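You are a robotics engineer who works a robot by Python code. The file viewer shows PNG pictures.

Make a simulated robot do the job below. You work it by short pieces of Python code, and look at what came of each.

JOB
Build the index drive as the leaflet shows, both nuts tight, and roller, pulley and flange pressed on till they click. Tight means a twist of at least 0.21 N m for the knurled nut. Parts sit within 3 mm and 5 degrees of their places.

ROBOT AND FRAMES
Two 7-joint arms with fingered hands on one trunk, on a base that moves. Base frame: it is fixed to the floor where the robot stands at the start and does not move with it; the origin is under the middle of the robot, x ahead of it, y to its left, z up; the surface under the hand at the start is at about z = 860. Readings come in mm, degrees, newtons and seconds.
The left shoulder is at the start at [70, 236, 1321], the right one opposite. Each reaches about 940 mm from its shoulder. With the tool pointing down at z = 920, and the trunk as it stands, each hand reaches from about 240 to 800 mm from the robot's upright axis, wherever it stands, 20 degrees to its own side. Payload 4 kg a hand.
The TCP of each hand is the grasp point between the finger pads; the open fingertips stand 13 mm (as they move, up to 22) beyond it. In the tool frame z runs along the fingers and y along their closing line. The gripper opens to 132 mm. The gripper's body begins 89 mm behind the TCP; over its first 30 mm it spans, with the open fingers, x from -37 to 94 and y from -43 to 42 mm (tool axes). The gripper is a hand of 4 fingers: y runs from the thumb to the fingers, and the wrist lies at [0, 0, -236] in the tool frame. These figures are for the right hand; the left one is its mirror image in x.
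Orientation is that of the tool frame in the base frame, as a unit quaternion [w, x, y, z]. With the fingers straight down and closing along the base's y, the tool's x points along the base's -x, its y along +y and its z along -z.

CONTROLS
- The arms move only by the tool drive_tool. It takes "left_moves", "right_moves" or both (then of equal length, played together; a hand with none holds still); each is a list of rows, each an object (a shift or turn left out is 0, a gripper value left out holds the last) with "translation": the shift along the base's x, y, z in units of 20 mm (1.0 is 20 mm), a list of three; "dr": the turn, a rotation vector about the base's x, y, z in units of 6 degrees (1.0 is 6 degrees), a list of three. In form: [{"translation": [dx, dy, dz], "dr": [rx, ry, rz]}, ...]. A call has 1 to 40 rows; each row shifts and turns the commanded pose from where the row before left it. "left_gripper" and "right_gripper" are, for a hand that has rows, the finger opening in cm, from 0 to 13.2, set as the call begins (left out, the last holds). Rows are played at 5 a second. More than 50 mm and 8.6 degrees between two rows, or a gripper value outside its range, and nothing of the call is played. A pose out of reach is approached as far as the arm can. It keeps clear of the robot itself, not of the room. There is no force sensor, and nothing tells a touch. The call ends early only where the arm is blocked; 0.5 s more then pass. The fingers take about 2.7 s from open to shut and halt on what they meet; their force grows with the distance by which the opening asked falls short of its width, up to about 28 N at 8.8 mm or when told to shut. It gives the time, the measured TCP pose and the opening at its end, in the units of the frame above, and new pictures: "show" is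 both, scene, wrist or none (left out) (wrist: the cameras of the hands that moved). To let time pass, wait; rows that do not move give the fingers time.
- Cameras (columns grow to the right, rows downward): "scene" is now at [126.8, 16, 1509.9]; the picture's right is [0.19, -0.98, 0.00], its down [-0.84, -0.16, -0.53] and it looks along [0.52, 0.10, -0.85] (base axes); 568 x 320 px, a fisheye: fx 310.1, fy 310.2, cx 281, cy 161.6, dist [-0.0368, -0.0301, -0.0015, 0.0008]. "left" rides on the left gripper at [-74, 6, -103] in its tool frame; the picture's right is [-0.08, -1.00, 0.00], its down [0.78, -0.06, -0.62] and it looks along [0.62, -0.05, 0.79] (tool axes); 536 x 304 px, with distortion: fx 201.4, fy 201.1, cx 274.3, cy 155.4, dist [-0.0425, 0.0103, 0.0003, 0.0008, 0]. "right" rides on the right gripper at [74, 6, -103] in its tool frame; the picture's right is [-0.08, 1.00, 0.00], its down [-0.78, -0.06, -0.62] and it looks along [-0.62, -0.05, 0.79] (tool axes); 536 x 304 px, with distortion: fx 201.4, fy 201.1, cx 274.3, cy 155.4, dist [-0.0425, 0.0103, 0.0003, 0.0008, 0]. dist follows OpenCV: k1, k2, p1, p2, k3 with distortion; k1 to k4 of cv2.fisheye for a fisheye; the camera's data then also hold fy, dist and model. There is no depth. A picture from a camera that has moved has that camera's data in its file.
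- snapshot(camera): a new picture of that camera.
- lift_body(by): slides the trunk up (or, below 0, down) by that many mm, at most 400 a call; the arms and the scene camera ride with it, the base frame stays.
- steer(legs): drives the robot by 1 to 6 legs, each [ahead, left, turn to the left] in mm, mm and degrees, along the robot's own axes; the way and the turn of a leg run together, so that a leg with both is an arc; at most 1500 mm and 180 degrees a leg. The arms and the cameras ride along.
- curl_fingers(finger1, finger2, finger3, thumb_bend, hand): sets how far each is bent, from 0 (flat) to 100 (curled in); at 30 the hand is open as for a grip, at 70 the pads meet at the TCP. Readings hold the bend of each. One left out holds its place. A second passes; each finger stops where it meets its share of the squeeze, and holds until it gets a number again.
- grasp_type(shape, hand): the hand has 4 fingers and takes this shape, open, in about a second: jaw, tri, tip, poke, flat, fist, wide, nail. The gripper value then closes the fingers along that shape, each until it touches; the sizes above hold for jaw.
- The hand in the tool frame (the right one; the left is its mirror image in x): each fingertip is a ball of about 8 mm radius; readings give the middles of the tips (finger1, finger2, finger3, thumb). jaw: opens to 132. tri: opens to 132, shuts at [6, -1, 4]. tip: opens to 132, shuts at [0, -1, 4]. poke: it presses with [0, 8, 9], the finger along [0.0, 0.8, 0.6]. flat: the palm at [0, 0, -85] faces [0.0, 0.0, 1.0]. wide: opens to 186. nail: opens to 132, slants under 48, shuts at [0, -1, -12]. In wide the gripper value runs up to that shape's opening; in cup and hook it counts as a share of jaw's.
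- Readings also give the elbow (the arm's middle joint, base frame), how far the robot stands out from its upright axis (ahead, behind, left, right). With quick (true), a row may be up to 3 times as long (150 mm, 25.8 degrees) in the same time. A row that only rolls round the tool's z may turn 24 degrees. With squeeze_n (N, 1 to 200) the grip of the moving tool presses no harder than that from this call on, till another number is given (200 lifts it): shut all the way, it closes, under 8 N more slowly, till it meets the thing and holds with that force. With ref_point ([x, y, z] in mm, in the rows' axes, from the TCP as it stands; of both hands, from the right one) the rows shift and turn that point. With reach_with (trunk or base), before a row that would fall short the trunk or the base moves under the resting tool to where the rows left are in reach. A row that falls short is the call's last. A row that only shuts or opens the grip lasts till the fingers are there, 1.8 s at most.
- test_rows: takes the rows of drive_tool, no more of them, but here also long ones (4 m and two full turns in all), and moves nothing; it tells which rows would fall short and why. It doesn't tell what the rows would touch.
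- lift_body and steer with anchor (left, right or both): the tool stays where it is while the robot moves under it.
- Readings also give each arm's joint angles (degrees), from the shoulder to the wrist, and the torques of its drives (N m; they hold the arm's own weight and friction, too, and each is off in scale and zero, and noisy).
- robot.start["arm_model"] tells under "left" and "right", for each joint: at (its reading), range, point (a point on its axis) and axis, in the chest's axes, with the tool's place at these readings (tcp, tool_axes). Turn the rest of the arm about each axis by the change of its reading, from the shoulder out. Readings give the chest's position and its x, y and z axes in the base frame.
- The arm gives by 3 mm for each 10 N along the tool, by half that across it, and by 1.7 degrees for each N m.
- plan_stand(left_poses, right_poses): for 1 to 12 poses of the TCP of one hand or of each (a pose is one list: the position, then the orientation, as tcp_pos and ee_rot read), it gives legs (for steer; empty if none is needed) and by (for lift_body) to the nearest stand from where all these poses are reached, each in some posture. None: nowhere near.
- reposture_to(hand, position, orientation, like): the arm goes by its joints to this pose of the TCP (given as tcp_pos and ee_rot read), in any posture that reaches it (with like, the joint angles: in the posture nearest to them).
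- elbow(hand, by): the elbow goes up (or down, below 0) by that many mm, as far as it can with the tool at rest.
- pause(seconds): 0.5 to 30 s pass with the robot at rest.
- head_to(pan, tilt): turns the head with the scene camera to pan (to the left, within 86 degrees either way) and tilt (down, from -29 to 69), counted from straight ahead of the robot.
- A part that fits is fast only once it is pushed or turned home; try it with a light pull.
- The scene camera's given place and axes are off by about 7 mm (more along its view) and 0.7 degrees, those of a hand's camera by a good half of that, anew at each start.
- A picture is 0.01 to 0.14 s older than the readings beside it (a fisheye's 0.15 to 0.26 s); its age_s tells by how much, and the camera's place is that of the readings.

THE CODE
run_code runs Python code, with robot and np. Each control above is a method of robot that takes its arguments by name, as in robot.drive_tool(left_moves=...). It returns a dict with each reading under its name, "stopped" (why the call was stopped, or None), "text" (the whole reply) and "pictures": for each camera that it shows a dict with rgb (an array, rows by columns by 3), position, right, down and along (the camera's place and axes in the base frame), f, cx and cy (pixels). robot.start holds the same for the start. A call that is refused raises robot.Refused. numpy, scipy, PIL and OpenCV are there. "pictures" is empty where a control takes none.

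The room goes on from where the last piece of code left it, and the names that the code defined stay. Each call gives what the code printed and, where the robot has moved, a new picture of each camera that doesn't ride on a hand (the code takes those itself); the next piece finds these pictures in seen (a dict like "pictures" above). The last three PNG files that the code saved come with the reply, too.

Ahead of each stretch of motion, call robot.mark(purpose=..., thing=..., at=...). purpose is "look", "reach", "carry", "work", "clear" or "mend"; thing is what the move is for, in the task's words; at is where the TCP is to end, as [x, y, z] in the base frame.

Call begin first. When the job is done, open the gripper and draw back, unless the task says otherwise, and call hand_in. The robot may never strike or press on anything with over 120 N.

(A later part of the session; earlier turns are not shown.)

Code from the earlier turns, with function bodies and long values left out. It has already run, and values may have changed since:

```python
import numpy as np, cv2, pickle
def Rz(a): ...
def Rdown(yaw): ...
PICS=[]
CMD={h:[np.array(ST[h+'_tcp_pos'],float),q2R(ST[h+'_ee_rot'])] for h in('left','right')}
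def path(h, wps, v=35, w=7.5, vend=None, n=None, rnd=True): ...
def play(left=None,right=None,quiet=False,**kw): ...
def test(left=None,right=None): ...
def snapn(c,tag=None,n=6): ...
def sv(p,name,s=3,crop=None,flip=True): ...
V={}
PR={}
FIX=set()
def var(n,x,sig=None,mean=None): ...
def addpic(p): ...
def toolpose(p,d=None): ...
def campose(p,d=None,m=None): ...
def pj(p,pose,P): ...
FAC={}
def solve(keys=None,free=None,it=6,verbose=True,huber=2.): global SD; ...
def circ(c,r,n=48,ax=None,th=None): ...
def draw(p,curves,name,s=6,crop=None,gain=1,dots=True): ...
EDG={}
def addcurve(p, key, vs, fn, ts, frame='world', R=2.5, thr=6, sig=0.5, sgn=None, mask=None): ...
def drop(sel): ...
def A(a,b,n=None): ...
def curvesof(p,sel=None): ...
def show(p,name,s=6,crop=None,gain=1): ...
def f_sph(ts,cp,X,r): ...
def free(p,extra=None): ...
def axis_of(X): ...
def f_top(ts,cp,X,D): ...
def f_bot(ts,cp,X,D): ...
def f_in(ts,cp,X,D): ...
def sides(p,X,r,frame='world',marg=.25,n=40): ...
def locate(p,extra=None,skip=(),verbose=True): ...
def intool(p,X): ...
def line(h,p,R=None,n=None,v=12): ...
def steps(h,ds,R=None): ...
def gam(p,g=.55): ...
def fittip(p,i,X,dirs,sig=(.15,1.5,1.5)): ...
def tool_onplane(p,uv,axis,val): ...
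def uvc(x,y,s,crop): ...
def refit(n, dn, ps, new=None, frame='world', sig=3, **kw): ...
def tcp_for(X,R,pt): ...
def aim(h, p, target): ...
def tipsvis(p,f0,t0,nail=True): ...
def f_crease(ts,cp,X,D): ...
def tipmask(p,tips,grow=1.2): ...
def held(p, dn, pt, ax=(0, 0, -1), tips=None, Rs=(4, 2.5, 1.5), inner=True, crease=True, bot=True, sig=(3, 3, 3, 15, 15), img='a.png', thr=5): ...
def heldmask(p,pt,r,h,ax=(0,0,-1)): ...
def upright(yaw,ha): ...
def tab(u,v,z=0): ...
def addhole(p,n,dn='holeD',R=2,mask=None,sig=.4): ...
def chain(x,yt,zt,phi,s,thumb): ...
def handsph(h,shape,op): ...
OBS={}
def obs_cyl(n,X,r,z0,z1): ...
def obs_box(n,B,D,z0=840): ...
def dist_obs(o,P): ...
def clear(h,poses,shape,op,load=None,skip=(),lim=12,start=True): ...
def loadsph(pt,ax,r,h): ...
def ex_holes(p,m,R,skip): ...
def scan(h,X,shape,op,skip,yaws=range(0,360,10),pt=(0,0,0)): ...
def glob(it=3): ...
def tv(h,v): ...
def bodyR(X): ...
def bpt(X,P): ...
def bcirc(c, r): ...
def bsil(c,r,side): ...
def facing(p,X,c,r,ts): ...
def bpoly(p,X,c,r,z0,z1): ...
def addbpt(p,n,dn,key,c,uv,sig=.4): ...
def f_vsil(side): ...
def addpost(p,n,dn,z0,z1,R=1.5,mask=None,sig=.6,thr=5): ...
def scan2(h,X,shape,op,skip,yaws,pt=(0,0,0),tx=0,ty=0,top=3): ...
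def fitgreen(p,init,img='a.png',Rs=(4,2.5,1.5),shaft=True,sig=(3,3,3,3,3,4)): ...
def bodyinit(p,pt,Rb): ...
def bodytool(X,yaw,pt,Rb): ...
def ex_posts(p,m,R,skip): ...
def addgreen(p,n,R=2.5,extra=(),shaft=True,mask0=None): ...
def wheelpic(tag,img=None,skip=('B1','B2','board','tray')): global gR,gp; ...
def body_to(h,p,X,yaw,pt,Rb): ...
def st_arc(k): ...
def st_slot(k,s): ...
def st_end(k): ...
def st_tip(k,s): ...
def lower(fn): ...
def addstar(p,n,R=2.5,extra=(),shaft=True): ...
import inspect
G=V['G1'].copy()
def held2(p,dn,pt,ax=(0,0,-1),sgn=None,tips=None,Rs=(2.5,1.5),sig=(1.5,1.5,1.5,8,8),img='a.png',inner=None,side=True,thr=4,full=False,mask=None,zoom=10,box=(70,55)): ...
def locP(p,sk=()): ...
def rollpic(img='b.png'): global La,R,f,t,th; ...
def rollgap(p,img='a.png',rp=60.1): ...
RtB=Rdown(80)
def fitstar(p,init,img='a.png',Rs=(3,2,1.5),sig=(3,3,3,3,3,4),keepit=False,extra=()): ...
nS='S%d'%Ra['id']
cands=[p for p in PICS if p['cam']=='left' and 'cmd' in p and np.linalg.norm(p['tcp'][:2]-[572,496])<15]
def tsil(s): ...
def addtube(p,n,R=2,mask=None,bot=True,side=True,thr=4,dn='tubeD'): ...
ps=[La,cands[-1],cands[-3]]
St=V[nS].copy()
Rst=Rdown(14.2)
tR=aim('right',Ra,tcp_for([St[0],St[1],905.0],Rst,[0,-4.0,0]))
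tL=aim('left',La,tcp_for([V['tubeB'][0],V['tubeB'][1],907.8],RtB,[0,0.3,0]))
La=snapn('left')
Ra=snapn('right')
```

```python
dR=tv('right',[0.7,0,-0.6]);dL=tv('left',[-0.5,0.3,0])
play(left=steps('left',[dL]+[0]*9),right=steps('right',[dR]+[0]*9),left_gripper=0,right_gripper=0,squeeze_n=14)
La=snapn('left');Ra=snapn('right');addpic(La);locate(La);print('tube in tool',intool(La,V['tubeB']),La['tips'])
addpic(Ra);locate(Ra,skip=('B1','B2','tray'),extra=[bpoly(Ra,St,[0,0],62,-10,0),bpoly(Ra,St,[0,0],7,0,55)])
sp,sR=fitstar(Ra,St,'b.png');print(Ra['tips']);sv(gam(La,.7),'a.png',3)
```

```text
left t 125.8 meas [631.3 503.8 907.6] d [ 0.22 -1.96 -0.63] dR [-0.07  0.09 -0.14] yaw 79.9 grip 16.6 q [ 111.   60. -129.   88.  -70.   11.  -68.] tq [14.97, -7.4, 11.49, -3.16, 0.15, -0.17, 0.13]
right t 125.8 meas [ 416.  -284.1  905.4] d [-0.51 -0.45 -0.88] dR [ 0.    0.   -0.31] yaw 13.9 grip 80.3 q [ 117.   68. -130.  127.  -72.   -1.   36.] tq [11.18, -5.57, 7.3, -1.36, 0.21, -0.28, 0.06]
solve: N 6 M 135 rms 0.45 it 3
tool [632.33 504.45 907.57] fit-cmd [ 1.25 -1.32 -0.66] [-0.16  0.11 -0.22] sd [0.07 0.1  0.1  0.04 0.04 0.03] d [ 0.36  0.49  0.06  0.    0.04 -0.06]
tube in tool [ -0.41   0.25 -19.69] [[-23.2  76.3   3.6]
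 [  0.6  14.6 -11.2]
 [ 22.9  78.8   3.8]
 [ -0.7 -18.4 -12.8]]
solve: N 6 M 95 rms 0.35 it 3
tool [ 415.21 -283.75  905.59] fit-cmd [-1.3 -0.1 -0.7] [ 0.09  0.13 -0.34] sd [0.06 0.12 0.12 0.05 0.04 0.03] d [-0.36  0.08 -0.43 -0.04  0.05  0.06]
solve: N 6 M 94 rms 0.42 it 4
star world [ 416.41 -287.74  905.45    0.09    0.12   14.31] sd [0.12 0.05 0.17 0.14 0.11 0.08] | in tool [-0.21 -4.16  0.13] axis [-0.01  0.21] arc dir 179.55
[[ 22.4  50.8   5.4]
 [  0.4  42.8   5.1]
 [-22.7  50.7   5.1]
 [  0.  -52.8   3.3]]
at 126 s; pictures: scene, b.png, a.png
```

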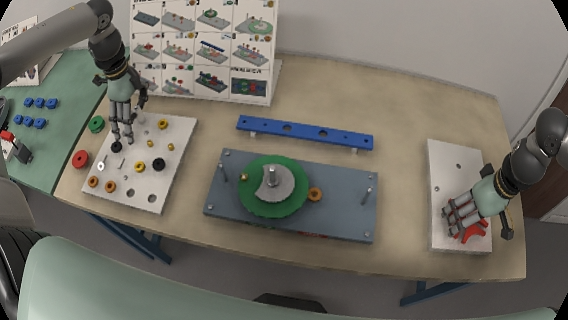

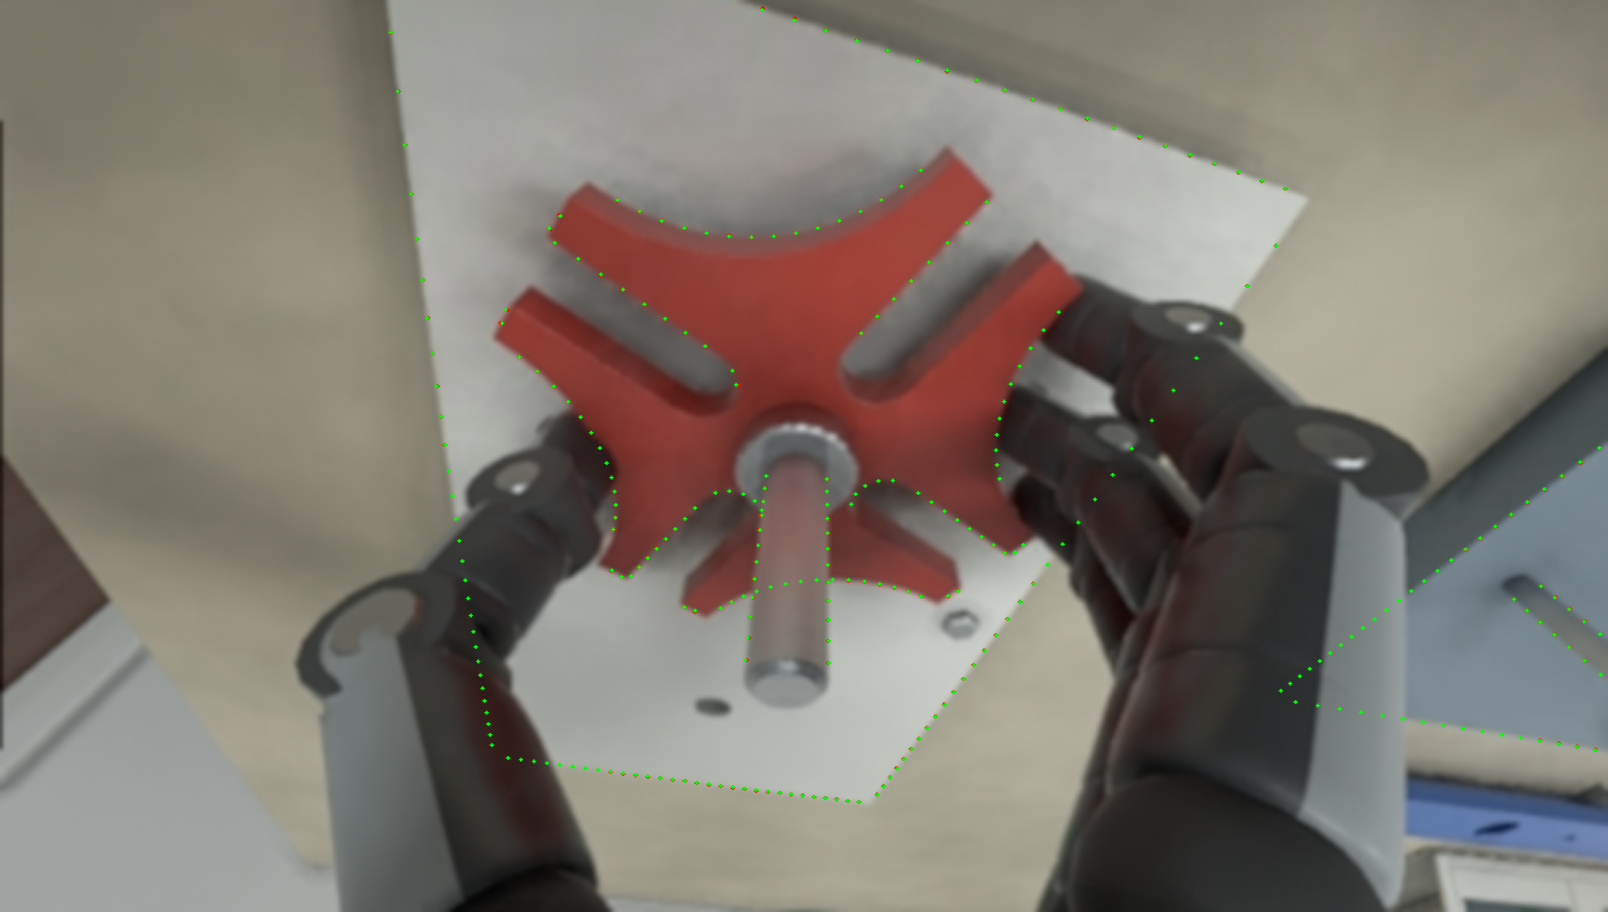

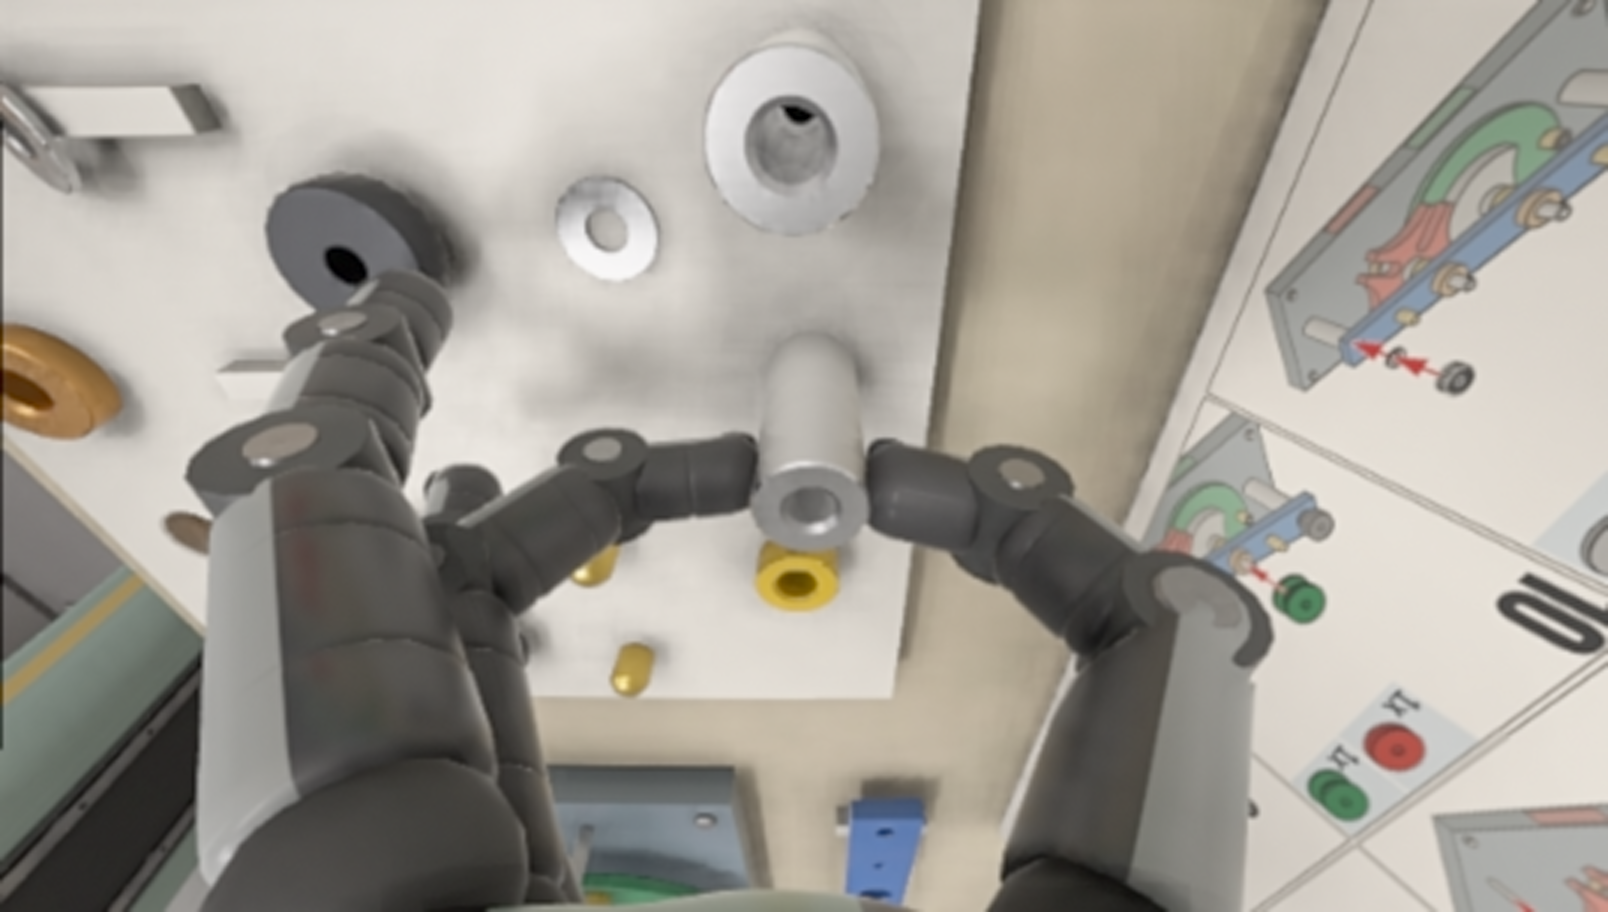

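```python
robot.mark(purpose='carry',thing='red star (right hand), spacer tube (left hand)',at=[462,57.5,910])
play(left=steps('left',[1,3,6,8,8,6,3]),right=steps('right',[1,3,6,8,8,6,3]))
def starpic(img='b.png',skip=('B1','B2','tray'),extra=()):
    global sp,sR,Ra
    Ra=snapn('right');addpic(Ra);X=bodyinit(Ra,sp,sR)
    locate(Ra,skip=skip,extra=[bpoly(Ra,X,[0,0],62,-10,0),bpoly(Ra,X,[0,0],7,0,55)]+list(extra))
    sp,sR=fitstar(Ra,bodyinit(Ra,sp,sR),img);print('shaft end',bpt(V['S%d'%Ra['id']],[0,0,-40])[0])
starpic()
def heldtube(p,pt,ax=(0,0,-1),img='a.png',Rs=(3,2,1.5),bot=True):
    t,R=toolpose(p);X=t+R@np.array(pt,float);a=R@np.array(ax,float);n='held%d'%p['id']
    var(n,[*X,np.degrees(np.arctan(a[0]/a[2])),np.degrees(np.arctan(a[1]/a[2]))],(2,2,2,6,6))
    m=tipmask(p,[(p['tips'][1],7.8),(p['tips'][3],9.3)],grow=-1.5)
    for Rr in Rs:
        addtube(p,n,Rr,mask=m,bot=bot);solve([k for k in FAC if n in FAC[k][0]],free={n},verbose=Rr==Rs[-1])
    X=V[n];a=axis_of(X);pt=R.T@(X[:3]-t);at=R.T@a
    print('tube top in tool',pt,'axis tool deg',np.degrees(at[:2]),'bottom',pt-at*52.2,'| world',X,'bottom',X[:3]-a*52.2,'sd',SD[n])
    c=pj(p,campose(p),X[:3]-a*20)[0]
    if img: draw(gam(p,.8),[np.vstack([e for k,e in EDG.items() if k[1]==p['id'] and n in k[2]]),np.vstack(curvesof(p,lambda k:n in k))],img,8,(c[0]-70,c[1]-75,c[0]+70,c[1]+50))
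    drop(lambda k:k[0]==p['id'] and n in k[1]);return pt,at
La=snapn('left');addpic(La);locate(La);tp,ta=heldtube(La,(-0.4,-1.5,-19.5))
```

```text
left t 127.5 meas [633.1 504.2 943.4] d [ 2.02 -1.56  0.17] dR [-0.09 -0.07 -0.14] yaw 79.9 grip 16.3 q [ 115.   60. -128.   89.  -74.   12.  -68.] tq [14.79, -8.8, 11.22, -3.4, -0.18, 0.01, 0.12]
right t 127.5 meas [ 416.3 -283.2  941.6] d [-0.21  0.45  0.32] dR [ 0.    0.   -0.31] yaw 13.9 grip 80.3 q [ 121.   69. -128.  129.  -77.    3.   37.] tq [11.68, -6.64, 8.57, -2.18, 0.17, -0.24, 0.12]
solve: N 6 M 101 rms 0.34 it 3
tool [ 415.65 -283.77  940.45] fit-cmd [-0.86 -0.12 -0.83] [ 0.12  0.07 -0.35] sd [0.09 0.15 0.15 0.05 0.05 0.03] d [-0.43 -0.84 -0.77 -0.02  0.    0.01]
solve: N 6 M 106 rms 0.41 it 4
star world [ 416.91 -287.82  939.91   -0.09    0.05   14.27] sd [0.11 0.05 0.15 0.14 0.1  0.07] | in tool [-0.25 -4.23  0.53] axis [0.11 0.2 ] arc dir 179.59
shaft end [ 416.97 -287.85  899.91]
solve: N 6 M 170 rms 0.66 it 4
tool [633.33 504.55 942.18] fit-cmd [ 2.24 -1.21 -1.05] [-0.19  0.1  -0.23] sd [0.1  0.12 0.14 0.04 0.04 0.03] d [-0.02  0.03 -0.41 -0.04  0.19 -0.04]
solve: N 5 M 75 rms 0.40 it 4
tube top in tool [  1.94  -1.29 -17.85] axis tool deg [1.06 0.52] bottom [ 0.98 -1.76 34.34] | world [634.28 502.47 960.03  -0.6   -0.76] bottom [634.82 503.16 907.84] sd [0.1  0.31 0.35 0.22 0.28]
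at 128 s; pictures: scene, b.png, a.png
```

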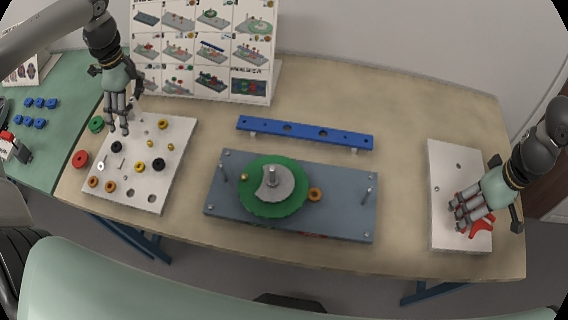

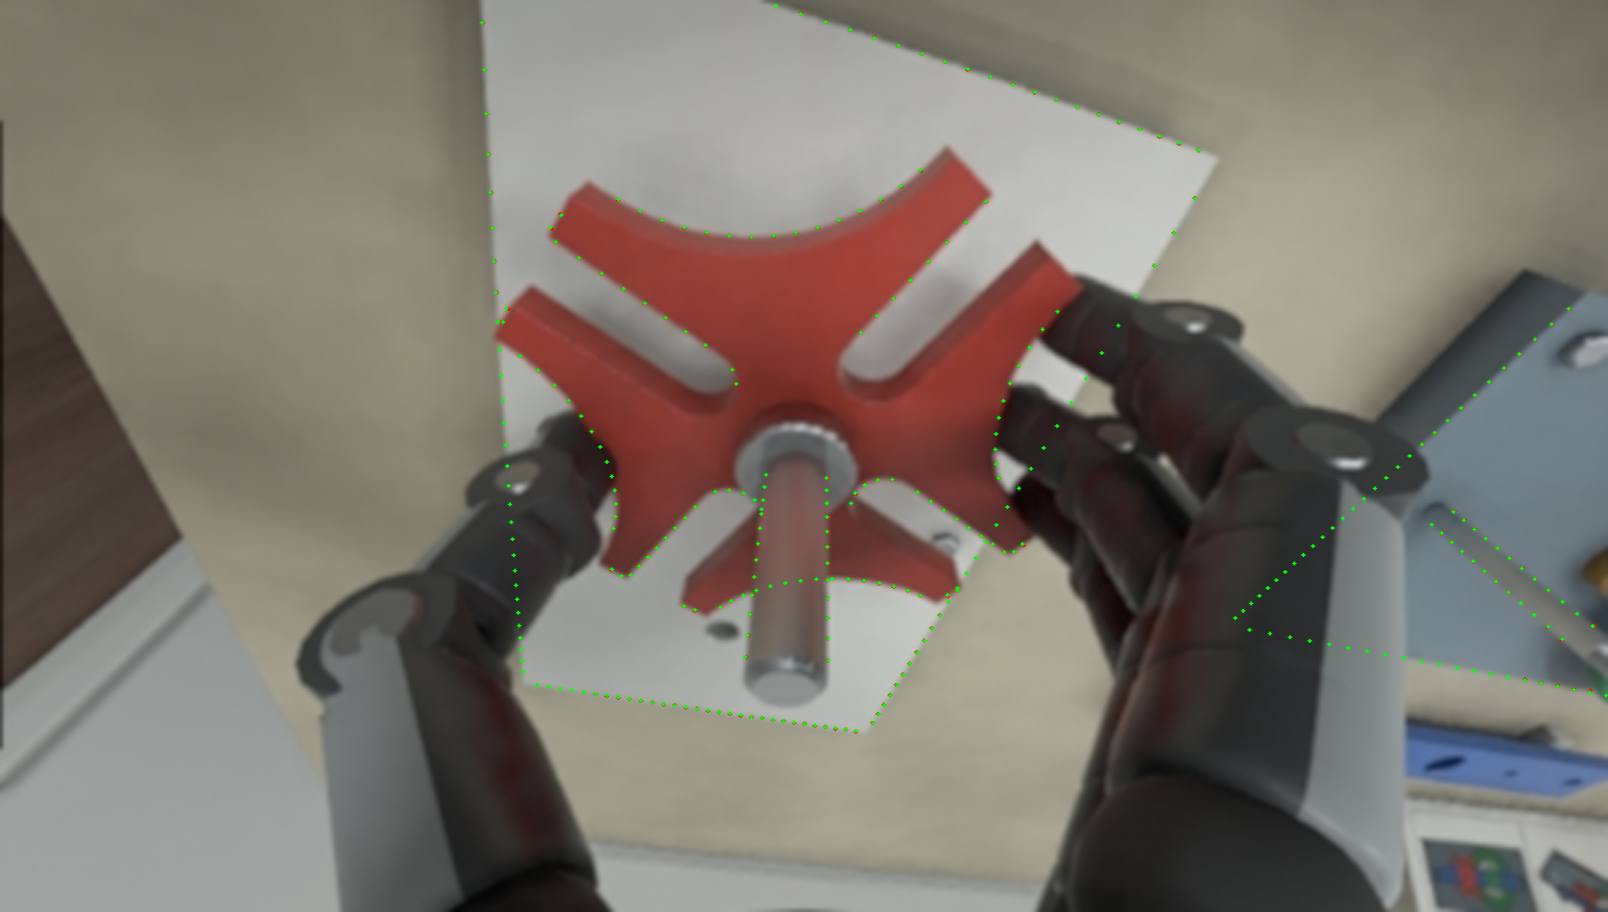

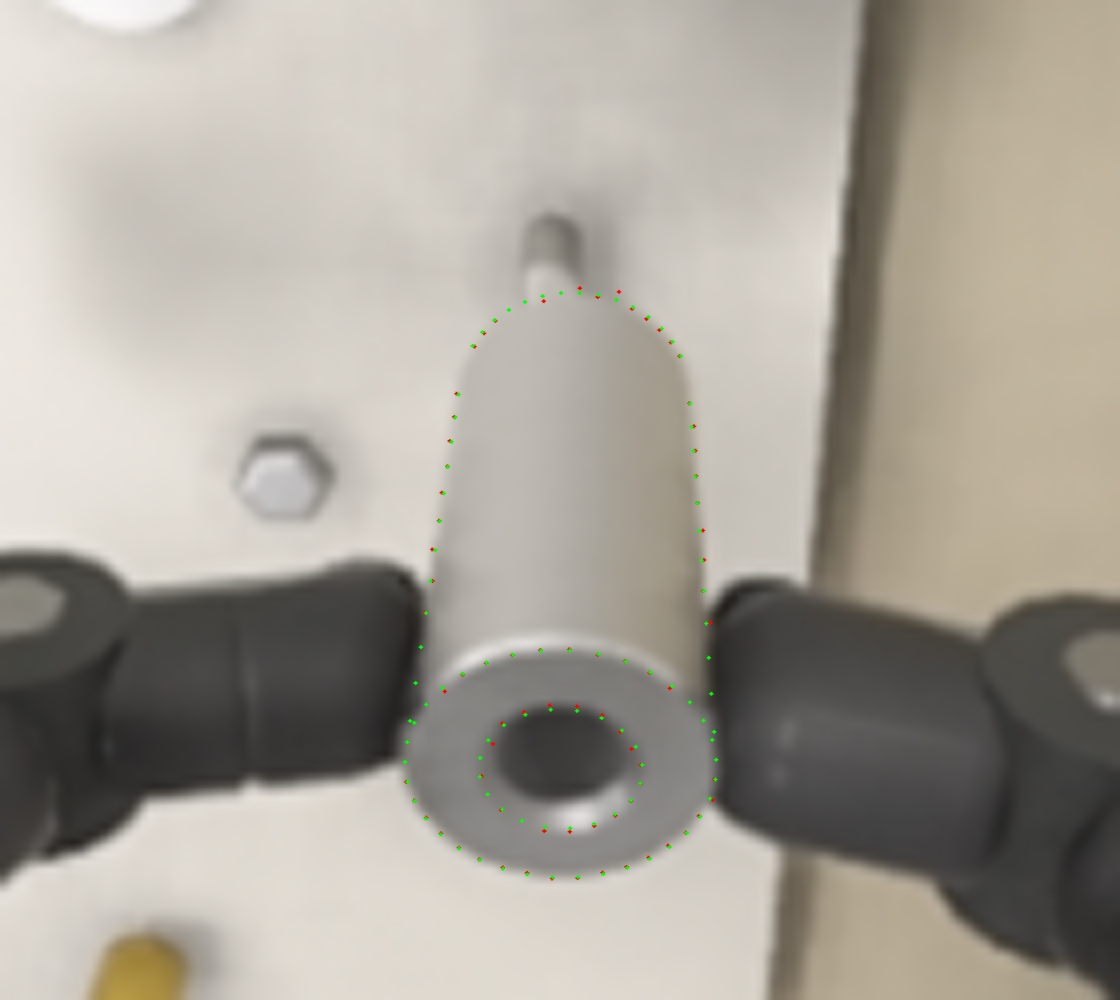

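```python
for k in('rshaft','rdisc','tubeB'): OBS.pop(k,None)
obs_cyl('pegB',V['tubeB'],3,870,893)
B2=V['B2'];print(B2,V['sL'],V['sR'])
Pst,Rs2=bodytool([B2[0],B2[1],938],84.05,sp,sR)
cr=CMD['right'][0];cl=CMD['left'][0]
WR=path('right',[(cr+[3,15,35],Rdown(18)),([440,-120,1008],Rdown(60)),([456,-20,1008],Rdown(80)),(Pst+[0,-8,52],Rs2),(Pst+[0,0,25],Rs2),(Pst,Rs2)],v=30)
RtL=Rdown(84)
PL=tcp_for([V['sL'][0],V['sL'][1],954.6+14],RtL,(0,-1.7,33))
WL=path('left',[(cl+[-1,-1,18],None),(cl+[-25,-45,45],None),(PL+[15,30,8],RtL),(PL,RtL)],n=len(WR))
ldS=np.array([[sp[0]+r*np.cos(a),sp[1]+r*np.sin(a),5,6] for r,a in [(56,np.radians(45+90*k+d)) for k in range(4) for d in(-10,10)]+[(36,np.radians(90*k)) for k in range(4)]]+[[sp[0],sp[1],z,r] for z,r in((35,6),(15,11),(25,6))])
clear('right',WR,'jaw',88,load=ldS);ldT=loadsph(tp,ta,11,52);clear('left',WL,'nail',17,load=ldT)
if test(WL,WR):
    play(left=WL,right=WR)
    starpic(skip=('B1','B2','tray','board'),extra=[bpoly(Ra,G,[0,0],74,-6,0)] if False else [])
    La=snapn('left');locP(La);tp,ta=heldtube(La,(-0.3,-1.5,-19.7));sv(gam(La,.7),'c.png',3)
```

```text
[462.1   57.17 887.65] [481.4  243.73 954.58] [451.43 -44.5  954.67]
clearance {'B2': (np.float64(9.5), 16, [-0.0, -4.0, 35.0]), 'gdisc': (np.float64(8.5), 16, [-0.0, -4.0, 35.0])}
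clearance all > 12
every row is in reach
left t 131.8 meas [ 482.5  244.  1001.1] d [ 2.79  0.09 -0.5 ] dR [ 0.01  0.16 -0.  ] yaw 84.0 grip 16.3 q [ 122.   42. -116.  132.  -72.   14.   -4.] tq [12.76, -3.92, 9.82, -3.31, -0.11, -0.04, 0.13]
right t 131.8 meas [457.9  56.4 939.3] d [ 0.03 -1.    0.75] dR [ 0.26 -0.06  0.04] yaw 83.7 grip 79.9 q [ 111.    9. -114.  116.  -63.   10.   16.] tq [17.31, 2.79, 8.07, -2.85, 0.26, -0.33, 0.03]
solve: N 6 M 57 rms 0.62 it 4
tool [457.95  56.67 938.88] fit-cmd [ 0.08 -0.72  0.33] [0.22 0.01 0.14] sd [0.24 0.52 0.34 0.08 0.08 0.07] d [-0.11 -0.09 -0.58  0.01  0.03  0.07]
solve: N 6 M 76 rms 0.46 it 4
star world [462.24  56.39 938.47   0.18  -0.16  84.16] sd [0.07 0.11 0.17 0.14 0.14 0.08] | in tool [-0.18 -4.29  0.39] axis [0.02 0.04] arc dir 179.62
shaft end [462.11  56.5  898.47]
solve: N 6 M 71 rms 0.76 it 5
tool [ 481.81  244.25 1001.03] fit-cmd [ 2.1   0.34 -0.57] [-0.02  0.09 -0.02] sd [0.25 0.14 0.34 0.06 0.08 0.06] d [-0.51  0.17 -0.03 -0.01 -0.01 -0.02]
solve: N 5 M 77 rms 0.58 it 5
tube top in tool [  1.66  -1.33 -18.28] axis tool deg [0.83 0.63] bottom [ 0.9  -1.9  33.91] | world [ 482.99  242.47 1019.31   -0.62   -0.74] bottom [483.55 243.14 967.12] sd [0.09 0.32 0.37 0.22 0.26]
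at 132 s; pictures: scene, b.png, a.png, c.png
```

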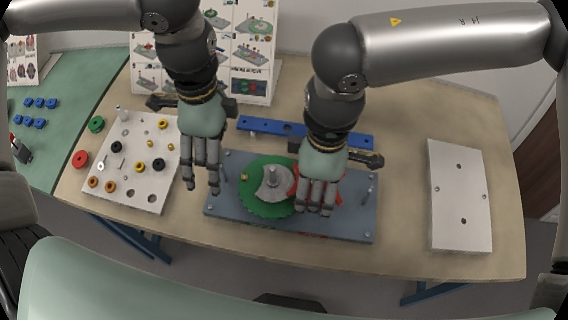

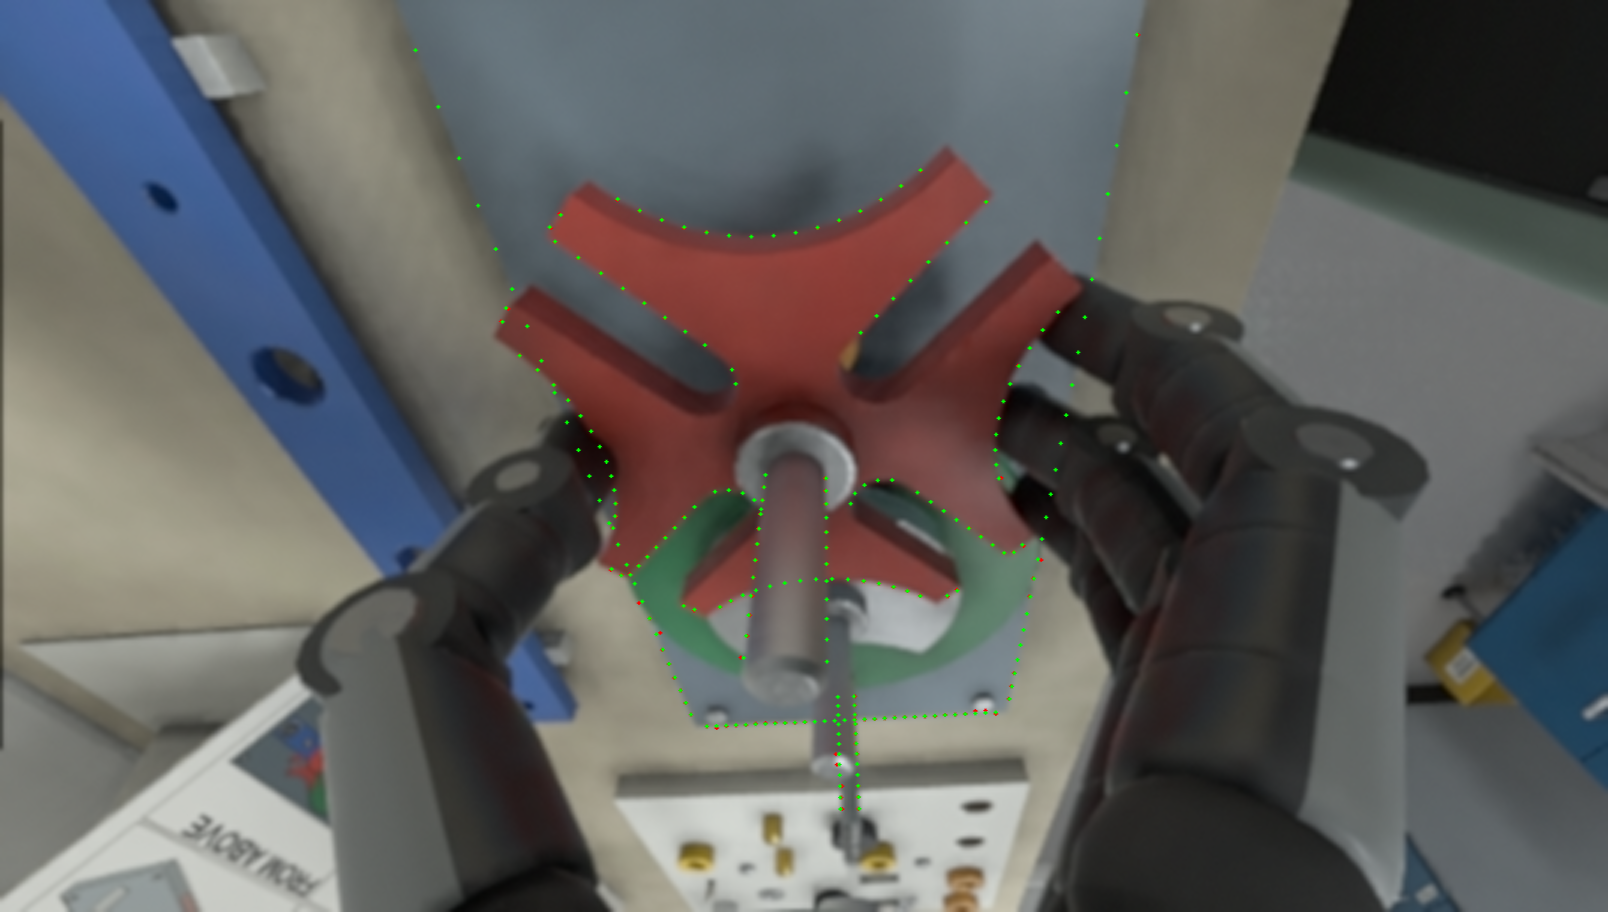

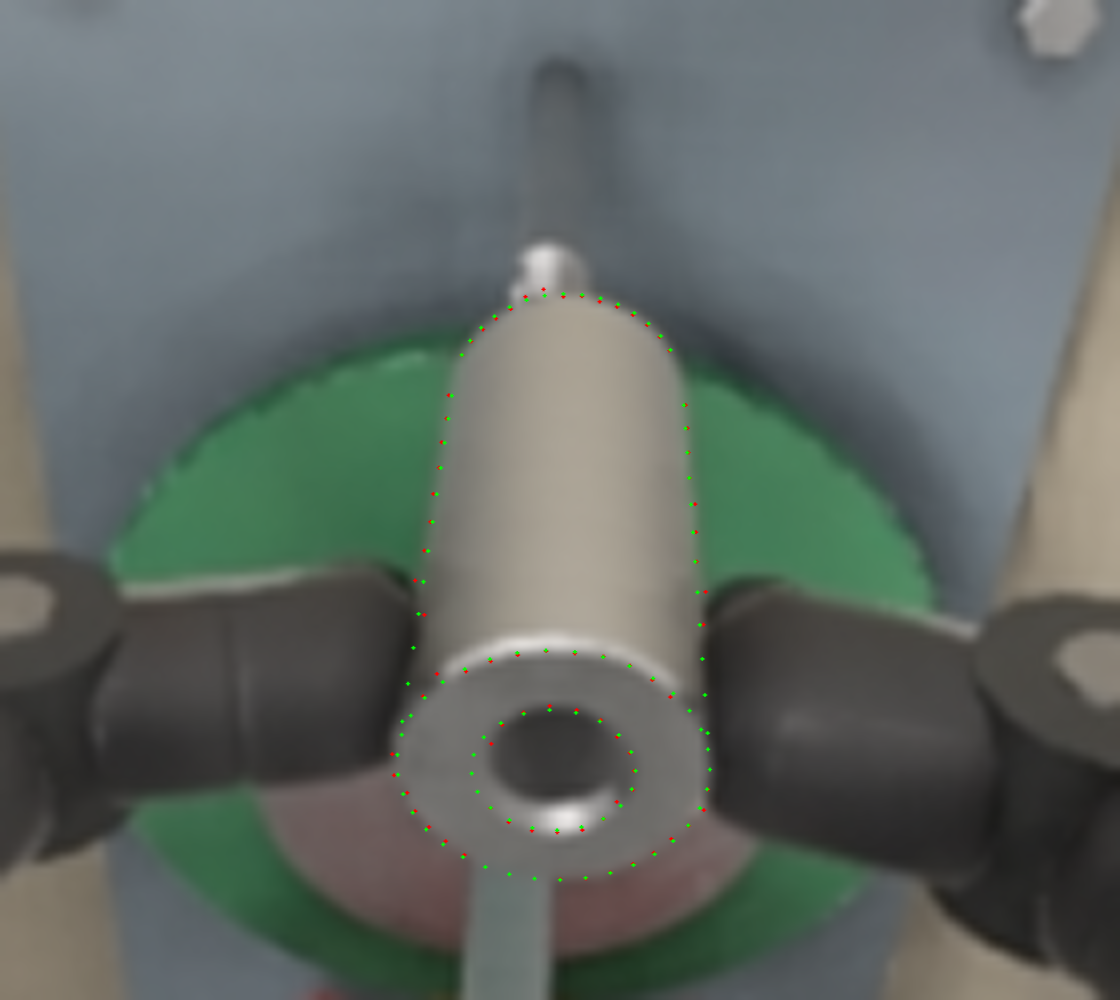

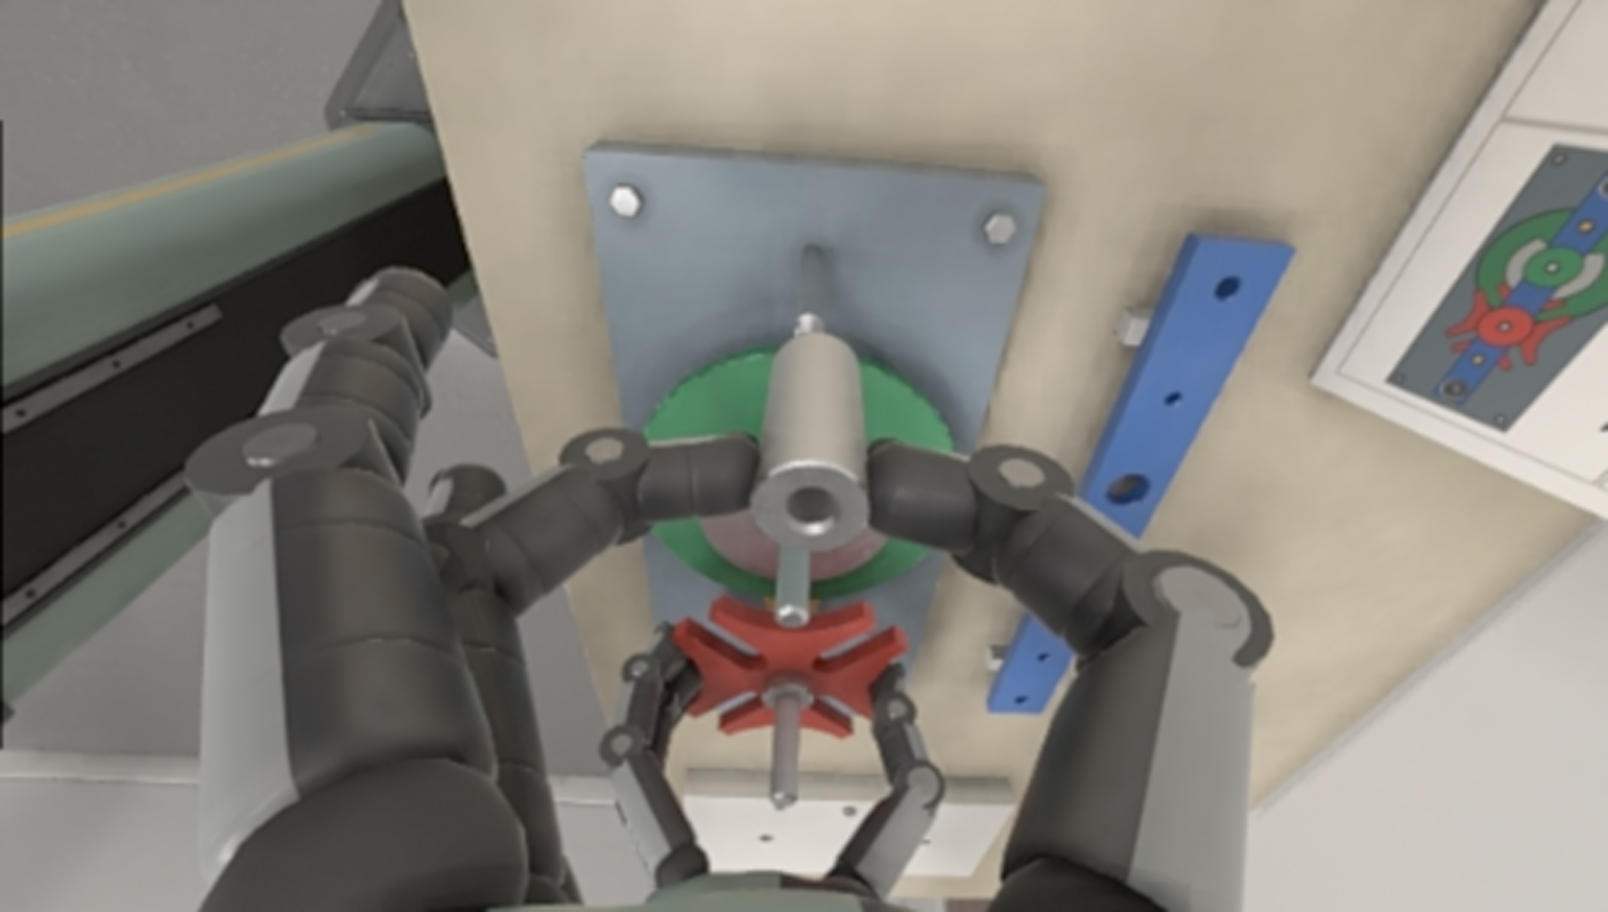

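```python
XS=V['S%d'%Ra['id']].copy()
def starpolys(p,X):
    out=[bpoly(p,X,[0,0],7.5,0,55),bpoly(p,X,[0,0],43,-10,0)]
    for k in range(4):
        c=Rz(45+90*k)[:2,:2]@[42,0];out.append(bpoly(p,X,c,21,-10,0))
    return out
n='Gx';var(n,[470.9,142.4,898.2,0,0,82.9],[.3,.3,.3,.15,.15,.5])
for R in(2.5,1.5):
    addgreen(Ra,n,R,extra=starpolys(Ra,XS))
    solve([k for k in FAC if k[1]==Ra['id']],free={addpic(Ra),n})
print(toolpose(Ra)[0],SD,V[n]);show(gam(Ra,.8),'a.png',6,(190,160,360,290))
drop(lambda k:':Gx:' in k[1])
print('star',bodyinit(Ra,sp,sR))
tpoly=[pj(La,campose(La),np.vstack([circ(V['held%d'%La['id']][:3],12),circ(V['held%d'%La['id']][:3]-[0,0,52],12)]))]
nS='SL';var(nS,XS,[3,3,.5,.2,.2,.3])
for R in(2.5,1.5):
    addstar(La,nS,R,extra=tpoly+[bpoly(La,G,[0,0],7.5,0,68)]);solve([k for k in FAC if nS in FAC[k][0]],free={nS})
print(V[nS],SD[nS]);show(gam(La,.8),'b.png',8,(200,170,330,280));drop(lambda k:':SL:' in k[1])
```

```text
solve: N 12 M 124 rms 0.56 it 5
solve: N 12 M 121 rms 0.55 it 5
[458.16  56.63 939.01] {'Gx': array([0.15, 0.27, 0.2 , 0.1 , 0.13, 0.43]), 'd84': array([0.21, 0.44, 0.29, 0.07, 0.07, 0.06])} [470.46 142.46 898.18  -0.04  -0.05  82.79]
star [462.44  56.35 938.6    0.21  -0.13  84.18]
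solve: N 6 M 87 rms 0.44 it 4
solve: N 6 M 86 rms 0.37 it 3
[462.48  57.35 938.34   0.2   -0.12  84.17] [0.16 0.72 0.44 0.16 0.14 0.19]
at 132 s; pictures: a.png, b.png
```

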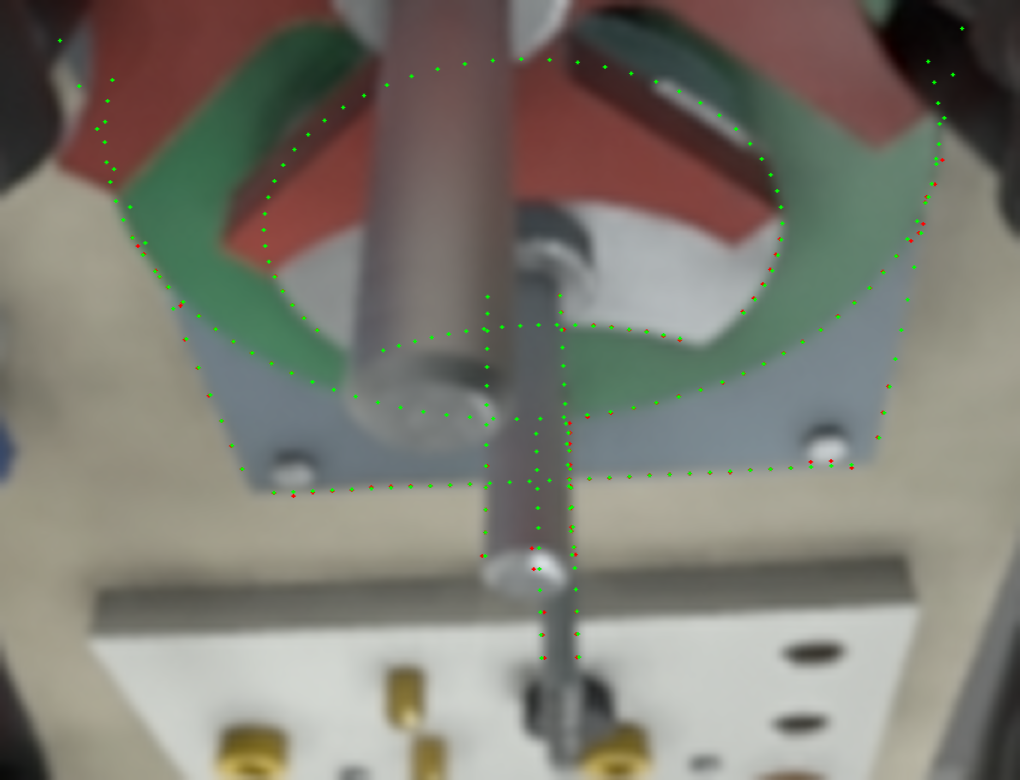

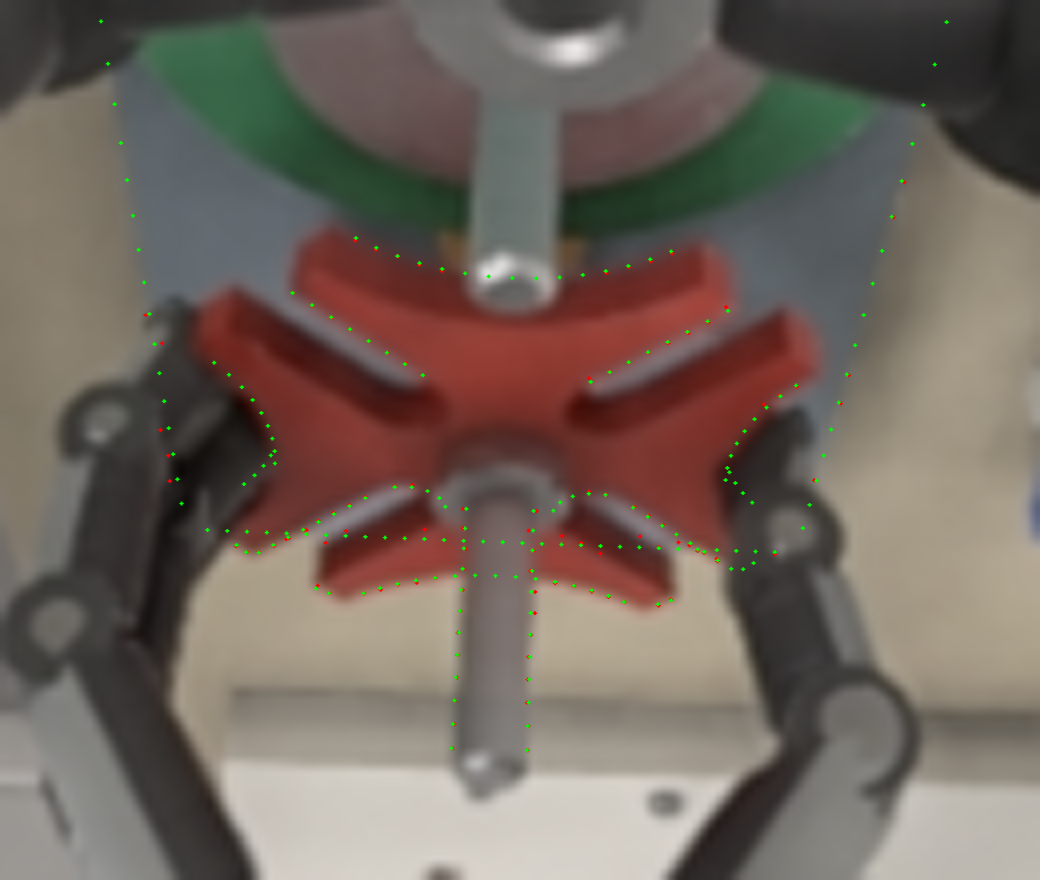

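```python
def starcheck():
    global La,XS
    starpic(None,skip=('B1','B2','tray','board'))
    XS=V['S%d'%Ra['id']].copy()
    n='Gx';var(n,[470.8,142.4,898.2,0,0,82.9],[.5,.5,.3,.4,.4,1])
    for R in(2.5,1.5):
        addgreen(Ra,n,R,extra=starpolys(Ra,XS));solve([k for k in FAC if k[1]==Ra['id']],free={addpic(Ra),n},verbose=False)
    print('wheel',V[n],'star',bodyinit(Ra,sp,sR),'fit-cmd',toolpose(Ra)[0]-Ra['cmd'][0]);drop(lambda k:':Gx:' in k[1]);sv(gam(Ra,.7),'a.png',6,(170,110,370,280))
    La=snapn('left');locP(La)
    nS='SL';var(nS,XS,[3,3,.5,.2,.2,.3])
    for R in(2.5,1.5):
        addstar(La,nS,R,extra=tpoly+[bpoly(La,G,[0,0],7.5,0,68)]);solve([k for k in FAC if nS in FAC[k][0]],free={nS},verbose=False)
    print('star from left',V[nS],SD[nS]);sv(gam(La,.7),'b.png',8,(200,160,330,270));drop(lambda k:':SL:' in k[1])
play(right=steps('right',[[-.2,.3,-3],[-.1,.3,-5],-3.5,-2.5,-1.5]),squeeze_n=200,right_gripper=0)
starcheck()
```

```text
right t 133.3 meas [457.5  57.  922.2] d [-0.07 -1.   -0.85] dR [0.34 0.02 0.04] yaw 83.7 grip 78.1 q [ 109.    8. -115.  116.  -62.    8.   16.] tq [17.02, 1.42, 8.4, -2.8, 0.13, -0.38, 0.11]
solve: N 6 M 57 rms 0.52 it 4
tool [457.41  57.39 922.26] fit-cmd [-0.17 -0.6  -0.79] [0.27 0.05 0.13] sd [0.17 0.51 0.21 0.06 0.08 0.05] d [-0.04  0.16 -0.54 -0.02 -0.    0.07]
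solve: N 6 M 62 rms 0.46 it 5
star world [462.04  57.13 921.44  -0.05  -0.23  84.02] sd [0.11 0.14 0.23 0.19 0.17 0.1 ] | in tool [-0.24 -4.63  0.8 ] axis [0.08 0.31] arc dir 179.75
shaft end [462.07  57.29 881.44]
wheel [470.6  142.39 897.98  -0.07  -0.21  82.39] star [462.05  57.04 921.53  -0.04  -0.22  84.02] fit-cmd [-0.16 -0.69 -0.7 ]
solve: N 6 M 82 rms 0.55 it 3
tool [ 482.34  243.85 1000.99] fit-cmd [ 2.63 -0.06 -0.61] [-0.02  0.12 -0.01] sd [0.26 0.13 0.33 0.06 0.08 0.05] d [-0.43  0.17 -0.02 -0.01  0.03 -0.01]
star from left [462.23  57.98 921.8    0.05   0.14  84.05] [0.17 0.68 0.45 0.16 0.15 0.19]
at 133 s; pictures: scene, a.png, b.png
```

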